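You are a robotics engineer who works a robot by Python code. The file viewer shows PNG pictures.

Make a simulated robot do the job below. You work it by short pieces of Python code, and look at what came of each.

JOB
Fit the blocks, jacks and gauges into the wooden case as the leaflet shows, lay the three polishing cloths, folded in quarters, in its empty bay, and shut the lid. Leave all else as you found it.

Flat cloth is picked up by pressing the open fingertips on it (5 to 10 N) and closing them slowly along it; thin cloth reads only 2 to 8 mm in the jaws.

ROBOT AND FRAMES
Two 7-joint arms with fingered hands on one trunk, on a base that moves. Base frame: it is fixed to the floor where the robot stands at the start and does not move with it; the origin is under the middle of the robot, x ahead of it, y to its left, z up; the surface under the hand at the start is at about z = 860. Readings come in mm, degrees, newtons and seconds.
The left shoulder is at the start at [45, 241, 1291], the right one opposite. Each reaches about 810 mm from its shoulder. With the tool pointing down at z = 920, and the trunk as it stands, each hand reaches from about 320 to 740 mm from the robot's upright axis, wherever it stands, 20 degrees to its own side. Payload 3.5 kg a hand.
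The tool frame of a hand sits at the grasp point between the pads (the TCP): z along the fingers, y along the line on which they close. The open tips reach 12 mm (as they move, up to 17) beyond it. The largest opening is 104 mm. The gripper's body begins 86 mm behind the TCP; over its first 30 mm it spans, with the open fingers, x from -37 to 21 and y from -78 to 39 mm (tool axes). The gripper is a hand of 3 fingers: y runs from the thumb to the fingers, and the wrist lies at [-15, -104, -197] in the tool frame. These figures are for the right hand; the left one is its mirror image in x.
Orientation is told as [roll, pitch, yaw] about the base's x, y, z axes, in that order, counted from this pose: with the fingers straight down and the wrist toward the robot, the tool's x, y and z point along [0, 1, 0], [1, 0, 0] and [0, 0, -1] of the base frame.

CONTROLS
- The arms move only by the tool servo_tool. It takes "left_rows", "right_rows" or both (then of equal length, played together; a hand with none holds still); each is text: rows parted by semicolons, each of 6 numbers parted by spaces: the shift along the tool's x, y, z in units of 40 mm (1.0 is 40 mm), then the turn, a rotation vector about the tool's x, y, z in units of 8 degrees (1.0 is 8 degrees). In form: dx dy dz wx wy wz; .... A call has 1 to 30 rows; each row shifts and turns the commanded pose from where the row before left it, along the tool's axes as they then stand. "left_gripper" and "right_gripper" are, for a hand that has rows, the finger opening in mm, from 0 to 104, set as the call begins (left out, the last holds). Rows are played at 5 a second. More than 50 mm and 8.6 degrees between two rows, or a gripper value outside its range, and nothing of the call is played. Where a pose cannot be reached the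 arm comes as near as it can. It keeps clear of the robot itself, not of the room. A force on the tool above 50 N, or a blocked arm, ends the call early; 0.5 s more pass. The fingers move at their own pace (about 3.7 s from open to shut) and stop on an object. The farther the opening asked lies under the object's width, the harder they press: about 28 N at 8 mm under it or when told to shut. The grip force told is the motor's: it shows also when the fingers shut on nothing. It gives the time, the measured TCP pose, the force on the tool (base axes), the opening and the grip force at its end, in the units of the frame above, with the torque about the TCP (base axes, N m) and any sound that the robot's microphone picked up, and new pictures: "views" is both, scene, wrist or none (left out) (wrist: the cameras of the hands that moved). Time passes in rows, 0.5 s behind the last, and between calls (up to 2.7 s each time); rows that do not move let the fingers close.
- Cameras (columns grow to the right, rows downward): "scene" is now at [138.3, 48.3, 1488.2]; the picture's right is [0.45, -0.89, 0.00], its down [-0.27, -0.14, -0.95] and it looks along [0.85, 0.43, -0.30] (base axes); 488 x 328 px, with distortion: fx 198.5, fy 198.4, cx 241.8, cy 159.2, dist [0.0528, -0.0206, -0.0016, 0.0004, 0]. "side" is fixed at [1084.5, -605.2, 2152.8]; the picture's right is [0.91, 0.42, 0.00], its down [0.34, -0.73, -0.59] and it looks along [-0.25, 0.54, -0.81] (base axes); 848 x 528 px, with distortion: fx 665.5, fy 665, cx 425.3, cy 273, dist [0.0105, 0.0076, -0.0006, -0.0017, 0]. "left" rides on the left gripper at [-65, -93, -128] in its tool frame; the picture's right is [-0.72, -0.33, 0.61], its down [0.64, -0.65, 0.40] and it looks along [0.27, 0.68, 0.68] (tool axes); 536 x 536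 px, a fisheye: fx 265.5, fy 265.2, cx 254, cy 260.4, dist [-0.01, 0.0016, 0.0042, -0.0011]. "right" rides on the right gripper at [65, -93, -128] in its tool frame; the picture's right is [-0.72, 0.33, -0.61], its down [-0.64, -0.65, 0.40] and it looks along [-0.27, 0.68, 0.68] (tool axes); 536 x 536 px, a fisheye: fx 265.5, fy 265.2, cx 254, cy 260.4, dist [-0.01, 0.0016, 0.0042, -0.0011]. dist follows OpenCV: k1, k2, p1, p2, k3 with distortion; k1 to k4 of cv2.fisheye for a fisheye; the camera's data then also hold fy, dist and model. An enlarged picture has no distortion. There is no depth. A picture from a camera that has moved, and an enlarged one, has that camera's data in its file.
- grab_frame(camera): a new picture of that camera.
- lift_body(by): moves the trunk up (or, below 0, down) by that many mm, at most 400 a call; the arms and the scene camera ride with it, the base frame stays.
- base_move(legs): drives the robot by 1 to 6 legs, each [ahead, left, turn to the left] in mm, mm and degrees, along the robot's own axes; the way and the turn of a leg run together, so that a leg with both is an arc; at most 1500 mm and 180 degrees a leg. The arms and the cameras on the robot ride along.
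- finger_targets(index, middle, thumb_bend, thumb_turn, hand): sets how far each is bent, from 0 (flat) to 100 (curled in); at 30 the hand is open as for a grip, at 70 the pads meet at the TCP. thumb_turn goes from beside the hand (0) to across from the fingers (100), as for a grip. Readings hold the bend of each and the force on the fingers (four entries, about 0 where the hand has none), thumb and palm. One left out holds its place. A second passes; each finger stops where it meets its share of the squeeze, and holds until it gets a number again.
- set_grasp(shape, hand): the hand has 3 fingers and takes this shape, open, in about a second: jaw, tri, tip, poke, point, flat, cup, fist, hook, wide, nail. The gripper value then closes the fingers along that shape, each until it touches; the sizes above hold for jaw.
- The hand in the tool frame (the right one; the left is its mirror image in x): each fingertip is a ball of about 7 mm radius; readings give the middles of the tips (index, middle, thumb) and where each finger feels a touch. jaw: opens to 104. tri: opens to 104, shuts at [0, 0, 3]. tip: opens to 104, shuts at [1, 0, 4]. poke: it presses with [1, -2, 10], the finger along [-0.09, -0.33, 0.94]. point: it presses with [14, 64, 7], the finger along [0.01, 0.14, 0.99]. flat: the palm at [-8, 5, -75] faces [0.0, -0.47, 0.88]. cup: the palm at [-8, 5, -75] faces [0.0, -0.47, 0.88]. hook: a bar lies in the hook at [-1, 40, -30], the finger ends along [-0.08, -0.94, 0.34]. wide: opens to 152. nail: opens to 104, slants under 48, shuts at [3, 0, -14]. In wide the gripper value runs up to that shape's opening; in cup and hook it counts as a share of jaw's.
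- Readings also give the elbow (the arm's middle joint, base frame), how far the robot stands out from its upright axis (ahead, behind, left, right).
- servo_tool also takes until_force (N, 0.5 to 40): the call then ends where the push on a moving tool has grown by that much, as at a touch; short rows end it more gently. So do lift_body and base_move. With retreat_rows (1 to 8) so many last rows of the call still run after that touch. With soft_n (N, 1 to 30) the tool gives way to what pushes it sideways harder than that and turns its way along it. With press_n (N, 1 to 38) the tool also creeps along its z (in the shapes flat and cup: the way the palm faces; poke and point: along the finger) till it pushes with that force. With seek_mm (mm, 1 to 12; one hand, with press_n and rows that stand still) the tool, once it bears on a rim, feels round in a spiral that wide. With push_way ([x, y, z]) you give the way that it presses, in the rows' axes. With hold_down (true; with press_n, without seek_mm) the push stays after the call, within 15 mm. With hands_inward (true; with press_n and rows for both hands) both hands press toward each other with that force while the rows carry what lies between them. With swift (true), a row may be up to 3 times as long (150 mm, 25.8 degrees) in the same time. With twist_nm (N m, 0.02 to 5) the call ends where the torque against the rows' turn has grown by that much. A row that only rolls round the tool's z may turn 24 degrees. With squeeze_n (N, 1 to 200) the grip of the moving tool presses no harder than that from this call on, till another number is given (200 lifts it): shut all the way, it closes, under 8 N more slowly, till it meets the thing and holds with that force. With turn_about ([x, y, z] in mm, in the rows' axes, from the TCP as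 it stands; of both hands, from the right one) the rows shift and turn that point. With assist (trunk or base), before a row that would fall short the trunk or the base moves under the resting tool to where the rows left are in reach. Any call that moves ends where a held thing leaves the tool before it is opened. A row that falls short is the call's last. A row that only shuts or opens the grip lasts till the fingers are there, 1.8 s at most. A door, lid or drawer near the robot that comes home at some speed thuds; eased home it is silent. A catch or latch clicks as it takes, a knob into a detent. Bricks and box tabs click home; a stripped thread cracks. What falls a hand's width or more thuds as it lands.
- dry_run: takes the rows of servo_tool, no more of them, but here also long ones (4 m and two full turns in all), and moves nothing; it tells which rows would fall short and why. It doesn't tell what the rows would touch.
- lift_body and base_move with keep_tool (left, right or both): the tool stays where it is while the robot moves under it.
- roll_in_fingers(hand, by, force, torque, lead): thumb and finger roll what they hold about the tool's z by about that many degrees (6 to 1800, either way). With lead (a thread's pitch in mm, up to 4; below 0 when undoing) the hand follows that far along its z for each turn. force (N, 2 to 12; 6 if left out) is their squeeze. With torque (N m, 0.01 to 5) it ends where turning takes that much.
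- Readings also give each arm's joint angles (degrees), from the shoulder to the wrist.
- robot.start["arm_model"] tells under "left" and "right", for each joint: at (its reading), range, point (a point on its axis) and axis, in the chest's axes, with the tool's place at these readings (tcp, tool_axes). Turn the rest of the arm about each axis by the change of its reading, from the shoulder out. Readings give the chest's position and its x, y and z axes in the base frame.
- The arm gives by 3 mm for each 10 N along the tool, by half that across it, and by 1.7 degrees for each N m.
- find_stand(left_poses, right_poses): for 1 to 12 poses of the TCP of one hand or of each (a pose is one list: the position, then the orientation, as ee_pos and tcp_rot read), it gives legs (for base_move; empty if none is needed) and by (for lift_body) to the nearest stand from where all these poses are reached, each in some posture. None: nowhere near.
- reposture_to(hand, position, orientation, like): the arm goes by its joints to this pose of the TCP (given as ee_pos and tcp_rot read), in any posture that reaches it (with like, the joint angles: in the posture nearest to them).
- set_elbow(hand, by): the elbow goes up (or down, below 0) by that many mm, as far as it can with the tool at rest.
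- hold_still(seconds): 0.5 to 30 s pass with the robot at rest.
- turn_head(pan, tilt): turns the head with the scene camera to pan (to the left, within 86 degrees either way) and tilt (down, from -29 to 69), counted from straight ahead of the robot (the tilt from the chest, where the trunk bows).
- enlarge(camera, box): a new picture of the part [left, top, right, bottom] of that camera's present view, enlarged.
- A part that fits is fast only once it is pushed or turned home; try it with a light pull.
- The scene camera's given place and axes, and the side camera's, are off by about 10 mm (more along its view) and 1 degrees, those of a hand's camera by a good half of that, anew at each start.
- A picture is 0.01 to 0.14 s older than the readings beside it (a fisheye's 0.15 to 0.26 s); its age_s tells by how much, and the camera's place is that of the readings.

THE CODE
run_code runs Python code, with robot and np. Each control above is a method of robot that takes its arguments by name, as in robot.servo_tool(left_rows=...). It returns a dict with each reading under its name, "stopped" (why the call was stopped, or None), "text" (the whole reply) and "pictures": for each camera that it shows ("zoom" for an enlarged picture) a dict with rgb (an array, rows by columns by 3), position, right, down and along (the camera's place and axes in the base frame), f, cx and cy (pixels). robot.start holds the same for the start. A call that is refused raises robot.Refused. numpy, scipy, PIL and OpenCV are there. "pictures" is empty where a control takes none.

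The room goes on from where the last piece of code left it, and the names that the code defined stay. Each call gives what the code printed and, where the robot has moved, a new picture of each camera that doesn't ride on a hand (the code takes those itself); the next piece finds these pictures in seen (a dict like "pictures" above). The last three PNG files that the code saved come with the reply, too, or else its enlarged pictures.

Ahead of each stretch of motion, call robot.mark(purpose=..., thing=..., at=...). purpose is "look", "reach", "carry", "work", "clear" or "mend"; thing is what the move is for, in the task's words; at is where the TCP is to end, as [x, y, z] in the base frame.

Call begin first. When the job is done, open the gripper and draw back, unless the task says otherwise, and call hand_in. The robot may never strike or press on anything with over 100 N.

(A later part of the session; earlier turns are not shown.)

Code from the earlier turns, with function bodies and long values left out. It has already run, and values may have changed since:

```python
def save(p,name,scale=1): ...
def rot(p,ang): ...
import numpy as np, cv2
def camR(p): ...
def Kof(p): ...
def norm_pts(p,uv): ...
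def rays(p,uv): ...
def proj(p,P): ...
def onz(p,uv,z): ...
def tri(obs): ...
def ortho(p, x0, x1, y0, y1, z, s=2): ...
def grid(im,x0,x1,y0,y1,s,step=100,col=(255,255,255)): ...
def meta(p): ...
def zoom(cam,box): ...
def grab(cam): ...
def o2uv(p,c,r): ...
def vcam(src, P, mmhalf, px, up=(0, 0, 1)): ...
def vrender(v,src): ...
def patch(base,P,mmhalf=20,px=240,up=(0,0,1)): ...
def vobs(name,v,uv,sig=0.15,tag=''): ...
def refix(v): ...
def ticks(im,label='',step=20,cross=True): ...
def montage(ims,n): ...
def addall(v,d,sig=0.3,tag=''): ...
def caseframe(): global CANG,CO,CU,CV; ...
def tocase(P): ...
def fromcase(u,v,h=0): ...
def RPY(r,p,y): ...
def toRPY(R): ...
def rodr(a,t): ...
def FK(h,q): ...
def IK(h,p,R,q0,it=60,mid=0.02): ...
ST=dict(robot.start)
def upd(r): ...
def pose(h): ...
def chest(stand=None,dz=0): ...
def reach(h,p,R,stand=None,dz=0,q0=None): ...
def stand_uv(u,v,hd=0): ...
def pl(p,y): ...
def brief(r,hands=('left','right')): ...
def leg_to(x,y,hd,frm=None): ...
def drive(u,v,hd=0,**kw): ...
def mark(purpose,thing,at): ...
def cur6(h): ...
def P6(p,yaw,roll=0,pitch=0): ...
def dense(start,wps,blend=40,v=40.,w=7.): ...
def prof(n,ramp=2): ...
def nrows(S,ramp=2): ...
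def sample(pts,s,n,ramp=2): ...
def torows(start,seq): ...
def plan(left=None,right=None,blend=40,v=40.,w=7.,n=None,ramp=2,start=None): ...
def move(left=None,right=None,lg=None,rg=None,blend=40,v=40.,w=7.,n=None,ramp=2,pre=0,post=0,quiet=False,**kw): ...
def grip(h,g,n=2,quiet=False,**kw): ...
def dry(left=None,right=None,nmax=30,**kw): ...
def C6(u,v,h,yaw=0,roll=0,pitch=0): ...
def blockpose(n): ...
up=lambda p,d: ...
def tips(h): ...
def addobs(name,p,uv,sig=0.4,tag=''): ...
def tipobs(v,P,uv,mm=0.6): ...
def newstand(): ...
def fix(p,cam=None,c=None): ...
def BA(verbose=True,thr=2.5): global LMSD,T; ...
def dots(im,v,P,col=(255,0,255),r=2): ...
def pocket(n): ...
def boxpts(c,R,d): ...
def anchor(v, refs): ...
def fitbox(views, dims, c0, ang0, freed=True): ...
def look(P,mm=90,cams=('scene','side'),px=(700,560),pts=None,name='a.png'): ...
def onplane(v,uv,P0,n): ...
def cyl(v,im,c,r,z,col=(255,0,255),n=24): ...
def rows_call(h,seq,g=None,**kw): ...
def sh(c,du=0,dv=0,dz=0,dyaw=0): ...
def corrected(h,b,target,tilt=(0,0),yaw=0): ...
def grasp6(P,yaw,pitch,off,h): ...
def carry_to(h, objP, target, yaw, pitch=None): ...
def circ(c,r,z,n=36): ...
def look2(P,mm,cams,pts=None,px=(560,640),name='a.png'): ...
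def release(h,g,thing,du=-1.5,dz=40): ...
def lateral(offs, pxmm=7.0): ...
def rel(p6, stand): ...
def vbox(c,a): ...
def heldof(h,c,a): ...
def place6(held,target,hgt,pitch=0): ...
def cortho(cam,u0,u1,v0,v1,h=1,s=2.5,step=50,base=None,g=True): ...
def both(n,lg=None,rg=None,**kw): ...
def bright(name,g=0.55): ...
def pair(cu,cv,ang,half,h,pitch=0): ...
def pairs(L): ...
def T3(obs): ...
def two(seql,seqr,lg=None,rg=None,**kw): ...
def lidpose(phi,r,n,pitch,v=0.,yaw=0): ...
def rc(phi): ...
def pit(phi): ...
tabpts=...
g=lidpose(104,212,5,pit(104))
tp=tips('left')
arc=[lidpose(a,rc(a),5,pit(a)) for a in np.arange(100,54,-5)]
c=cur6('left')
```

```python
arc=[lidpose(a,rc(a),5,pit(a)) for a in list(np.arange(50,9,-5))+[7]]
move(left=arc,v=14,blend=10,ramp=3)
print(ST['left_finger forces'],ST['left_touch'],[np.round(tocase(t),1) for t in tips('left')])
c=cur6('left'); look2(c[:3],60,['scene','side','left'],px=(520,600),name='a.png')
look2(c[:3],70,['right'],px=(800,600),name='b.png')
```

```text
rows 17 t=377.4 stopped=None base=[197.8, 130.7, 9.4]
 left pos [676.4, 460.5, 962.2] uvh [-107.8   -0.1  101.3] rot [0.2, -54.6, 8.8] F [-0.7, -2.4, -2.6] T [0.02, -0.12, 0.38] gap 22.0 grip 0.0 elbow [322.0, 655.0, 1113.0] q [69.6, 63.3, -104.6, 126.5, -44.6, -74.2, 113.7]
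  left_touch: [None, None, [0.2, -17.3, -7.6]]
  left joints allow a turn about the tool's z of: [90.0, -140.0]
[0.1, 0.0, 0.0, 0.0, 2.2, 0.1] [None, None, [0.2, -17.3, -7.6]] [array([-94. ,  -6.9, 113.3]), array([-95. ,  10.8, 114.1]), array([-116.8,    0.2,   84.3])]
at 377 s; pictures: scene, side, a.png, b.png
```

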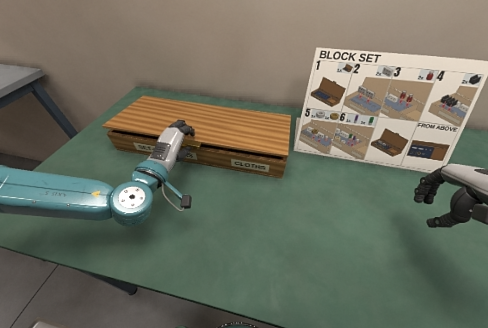

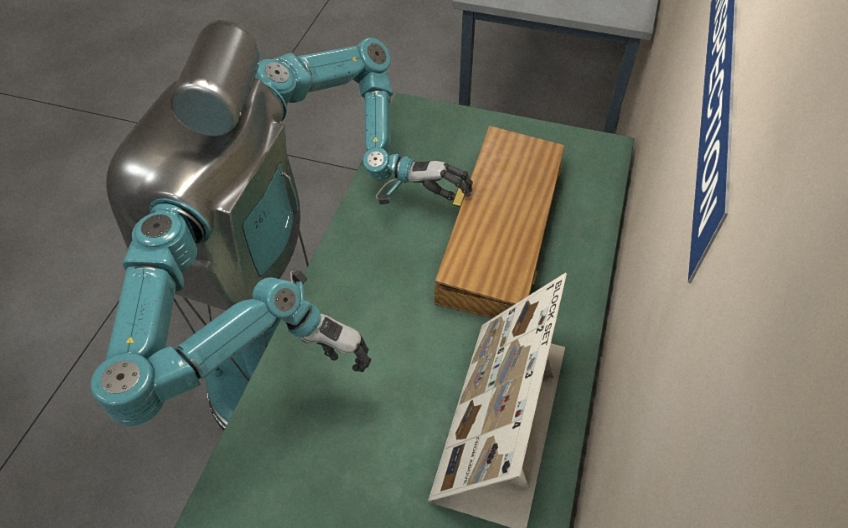

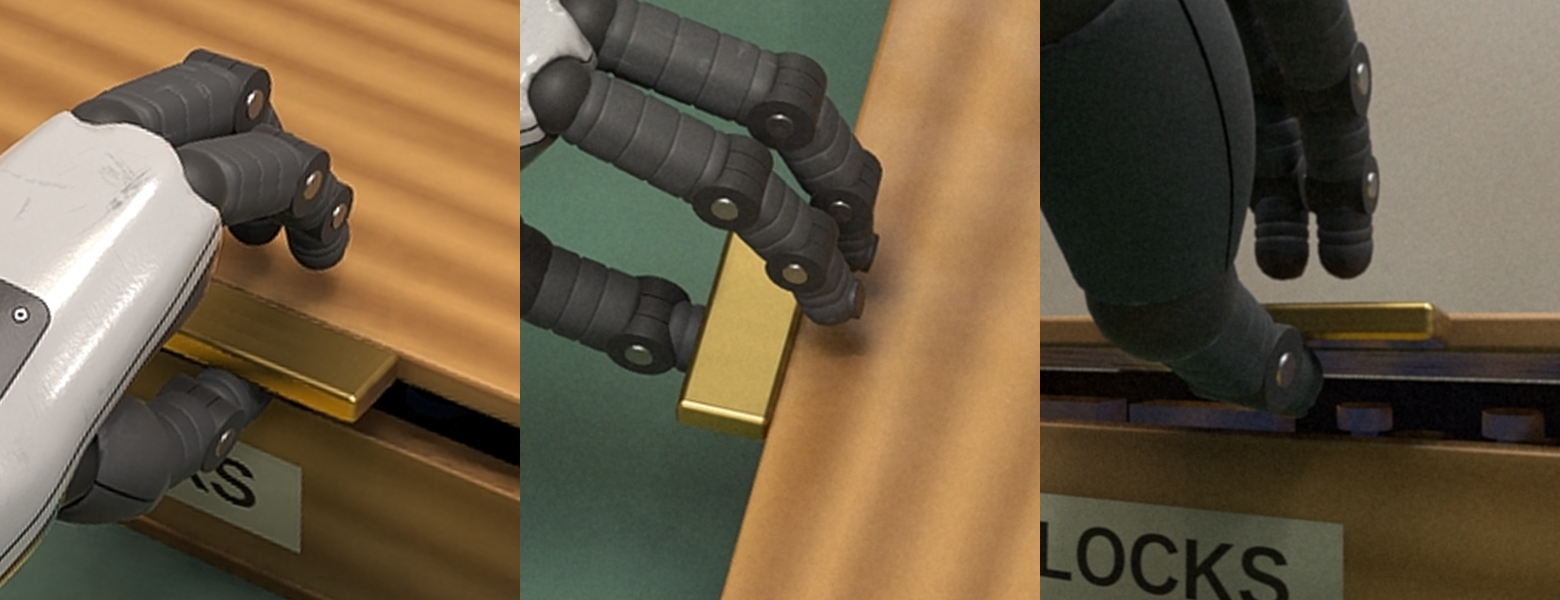

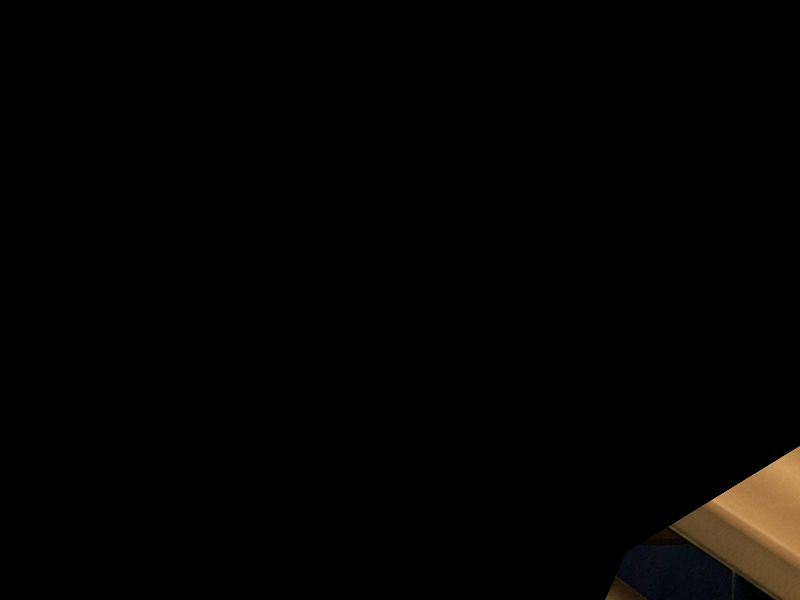

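```python
mark('work','lid',C6(-112,0,72)[:3])
move(left=[C6(-111.5,0,84,0,0,-55),C6(-112,0,70.5,0,0,-55)],v=4,blend=4,until_force=5.5)
print(ST['left_finger forces'],ST['left_touch'],[np.round(tocase(t),1) for t in tips('left')])
c=cur6('left'); look2(c[:3],60,['scene','side','left'],px=(520,600),name='a.png')
```

```text
rows 11 t=380.1 stopped=None base=[197.8, 130.7, 9.4]
 left pos [672.0, 459.8, 932.8] uvh [-112.3   -0.1   71.9] rot [0.3, -55.2, 8.7] F [-0.2, -3.0, 1.9] T [0.04, -0.06, 0.49] gap 22.5 grip 0.0 elbow [324.0, 649.0, 1097.0] q [65.3, 61.1, -105.4, 122.2, -49.7, -75.6, 117.1]
  left_touch: [[-5.5, 13.9, 7.3], [13.1, 14.5, 9.3], None]
  left joints allow a turn about the tool's z of: [100.0, -150.0]
  heard: thud
[0.7, 1.1, 0.0, 0.0, 0.0, 0.0] [[-5.5, 13.9, 7.3], [13.1, 14.5, 9.3], None] [array([-98.2,  -6. ,  84.9]), array([-98.5,  10.7,  85.3]), array([-121.1,    0.2,   54.8])]
at 380 s; pictures: scene, side, a.png
```

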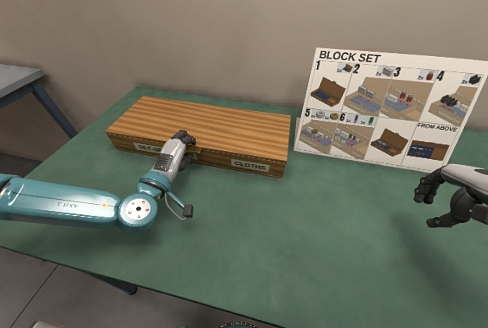

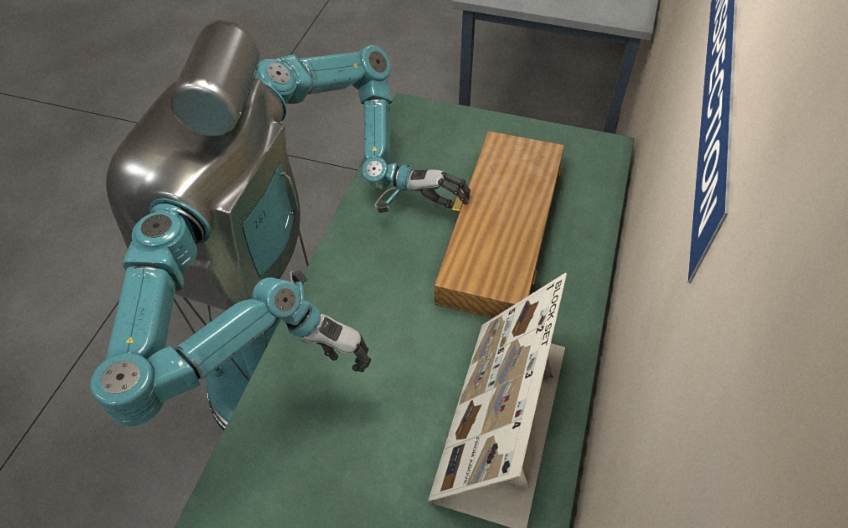

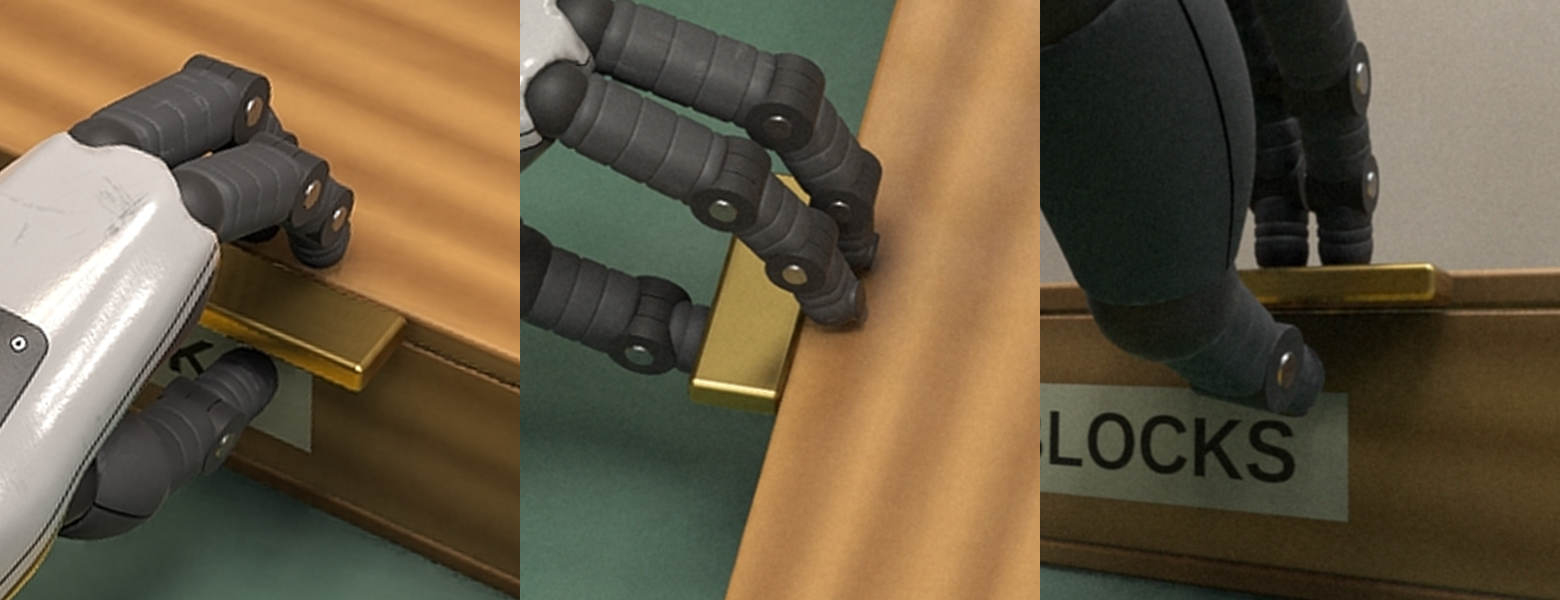

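```python
wl=[C6(-118,0,75,0,0,-55),C6(-165,0,80,0,0,-53),C6(-215,10,150,0,0,-38)]
dry(left=wl,nmax=24)
mark('clear','lid',wl[-1][:3])
move(left=wl,lg=60,v=18,w=4,blend=[4,25],squeeze_n=200)
look2(fromcase(-60,0,60),260,['scene'],px=(1400,700),name='a.png')
look2(fromcase(-104,-250,66),45,['scene','side','right'],px=(500,460),name='b.png')
look2(fromcase(-104,250,66),45,['scene','side'],px=(600,460),name='c.png')
```

```text
left waypoints at rows [1, 10, 25]
left hand would fall short: row 16, 17, 18, 19, 20, 21, 22, 23 (row 16: joint 4 at its end (1 is at the shoulder); short by 3.0 mm and 0.0 degrees; the last pose is in reach with the trunk moved by 100.0 mm; with assist the robot looks for a place from which the rows are in reach)
left fingertips at the last pose, as now bent (base frame): [[587.0, 451.0, 1018.0], [585.0, 468.0, 1018.0], [556.0, 452.0, 996.0]]
rows 10 t=381.9 stopped=None base=[197.8, 130.7, 9.4]
 left pos [598.7, 452.6, 969.1] uvh [-185.8    4.1  108.2] rot [-0.5, -46.5, 9.4] F [-0.1, -2.4, -1.3] T [0.08, -0.22, 0.36] gap 59.0 grip 0.0 elbow [275.0, 671.0, 1131.0] q [67.2, 73.1, -106.0, 143.7, -40.4, -77.4, 106.8]
  left hand out of reach, approached as far as the arm can: row 7 (row 7: joint 4 at its end (1 is at the shoulder); short by 18.0 mm and 3.0 degrees)
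  left joints allow a turn about the tool's z of: [60.0, -10.0]
at 382 s; pictures: scene, side, a.png, b.png, c.png
```

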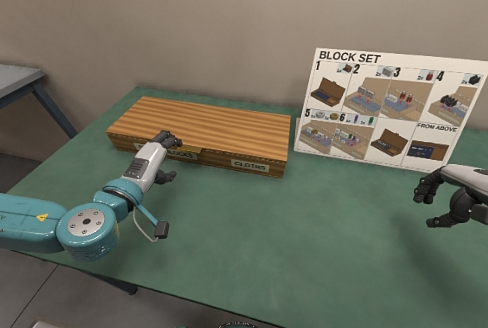

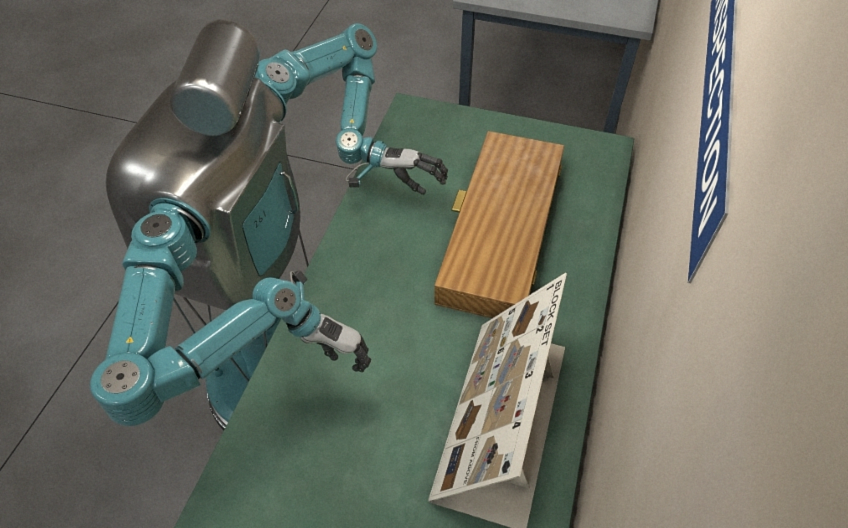

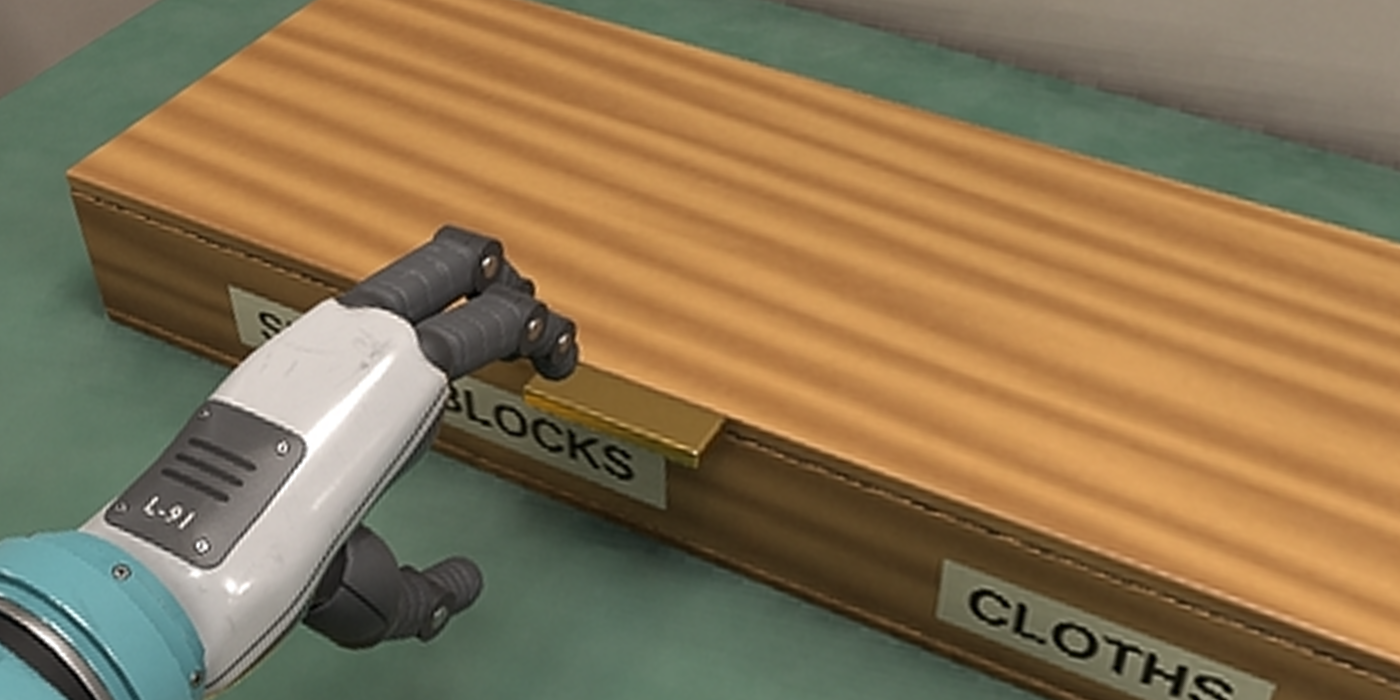

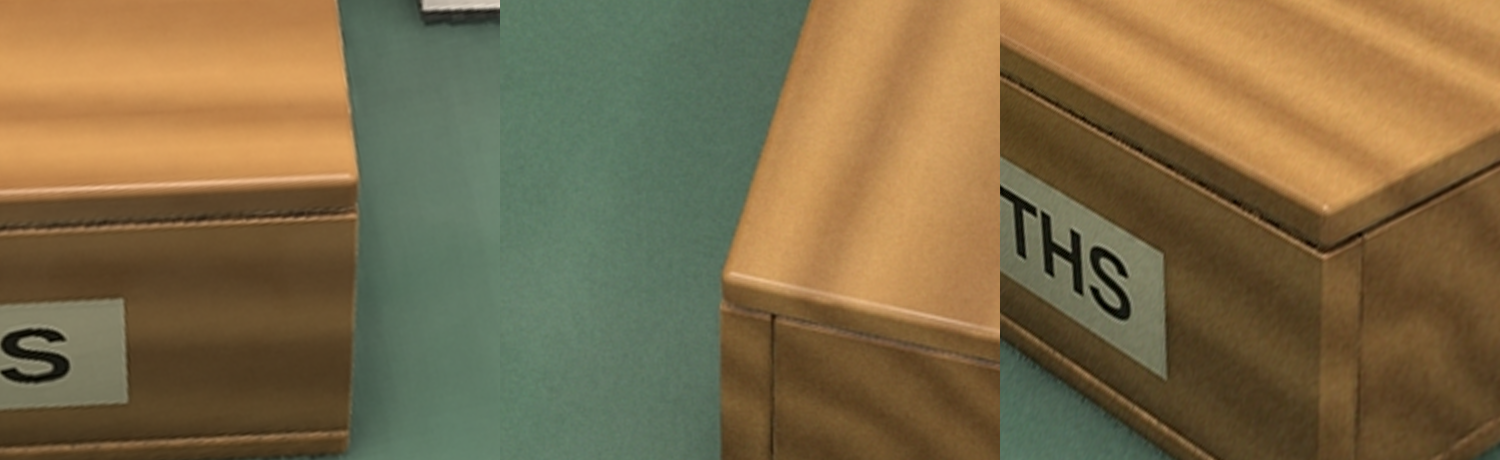

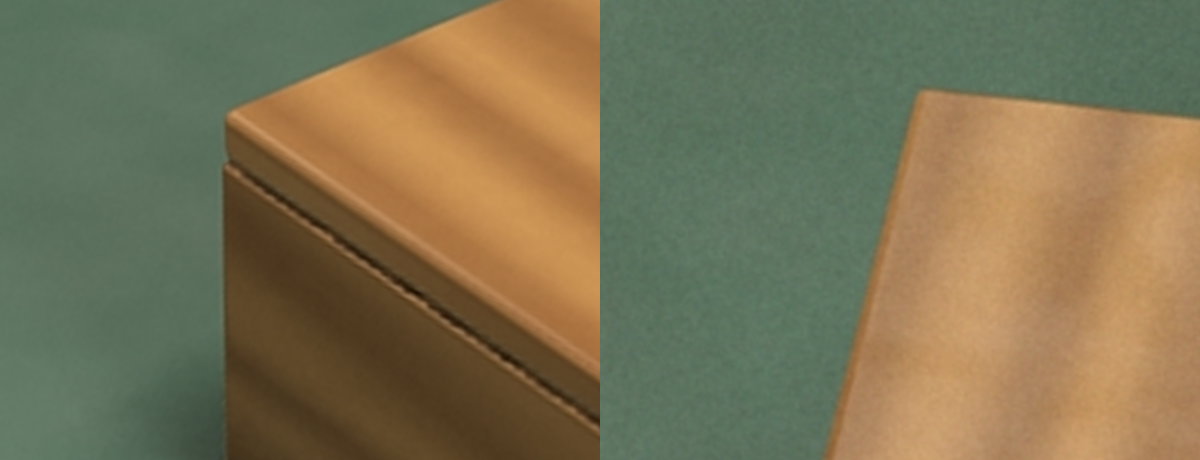

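```python
mark('clear','lid',sh(cur6('left'),-110,0,0)[:3])
r=upd(robot.base_move(legs=[[-110,0,0]])); brief(r)
look2(fromcase(0,-200,60),480,['side'],px=(1100,800),name='a.png')
```

```text
t=383.6 stopped=None base=[84.3, 117.1, 8.9]
 left pos [491.1, 435.6, 968.8] uvh [-294.7    4.1  107.9] rot [-0.5, -46.5, 9.3] F [0.3, -2.1, -1.0] T [0.06, -0.17, 0.32] gap 59.0 grip 0.0 elbow [167.0, 654.0, 1131.0] q [67.1, 73.1, -106.1, 143.6, -40.5, -77.4, 106.8]
 right pos [543.6, -93.1, 986.0] uvh [-325.1 -526.3  125.1] rot [0.0, 0.0, 8.8] F [0.0, 0.3, 0.0] T [-0.05, 0.01, -0.01] gap 34.8 grip 0.0 elbow [333.0, -381.0, 1195.0] q [98.1, 76.8, -93.6, 140.6, -126.8, 73.0, -110.0]
at 384 s; pictures: scene, side, a.png
```

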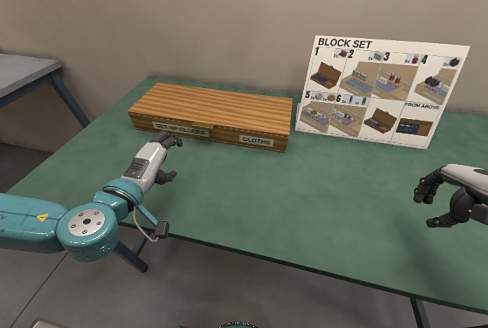

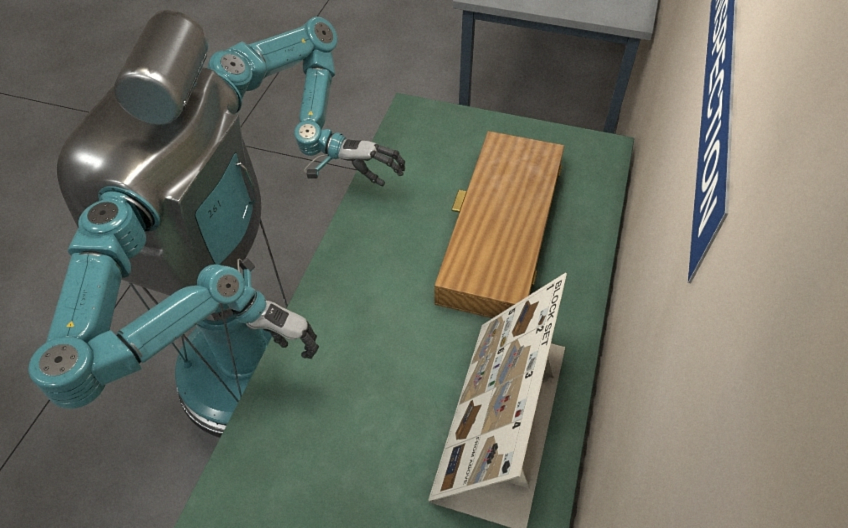

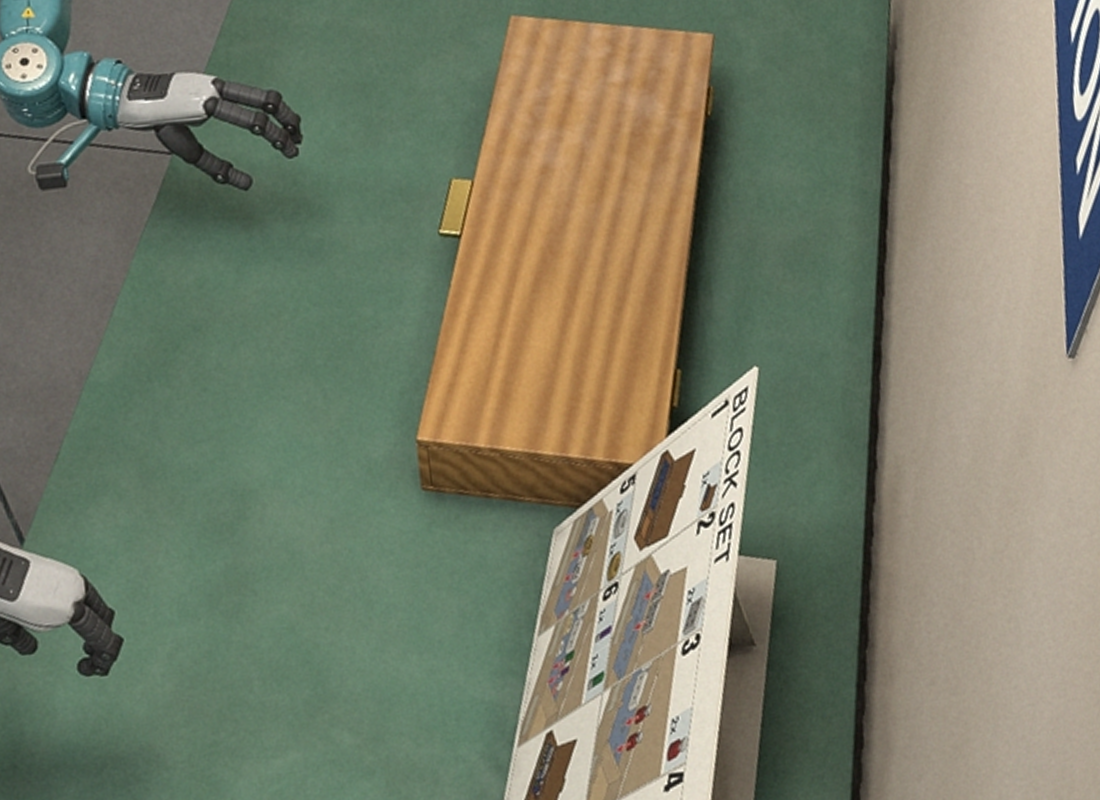

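Request:
hand_in()

```text
Handed in.
```

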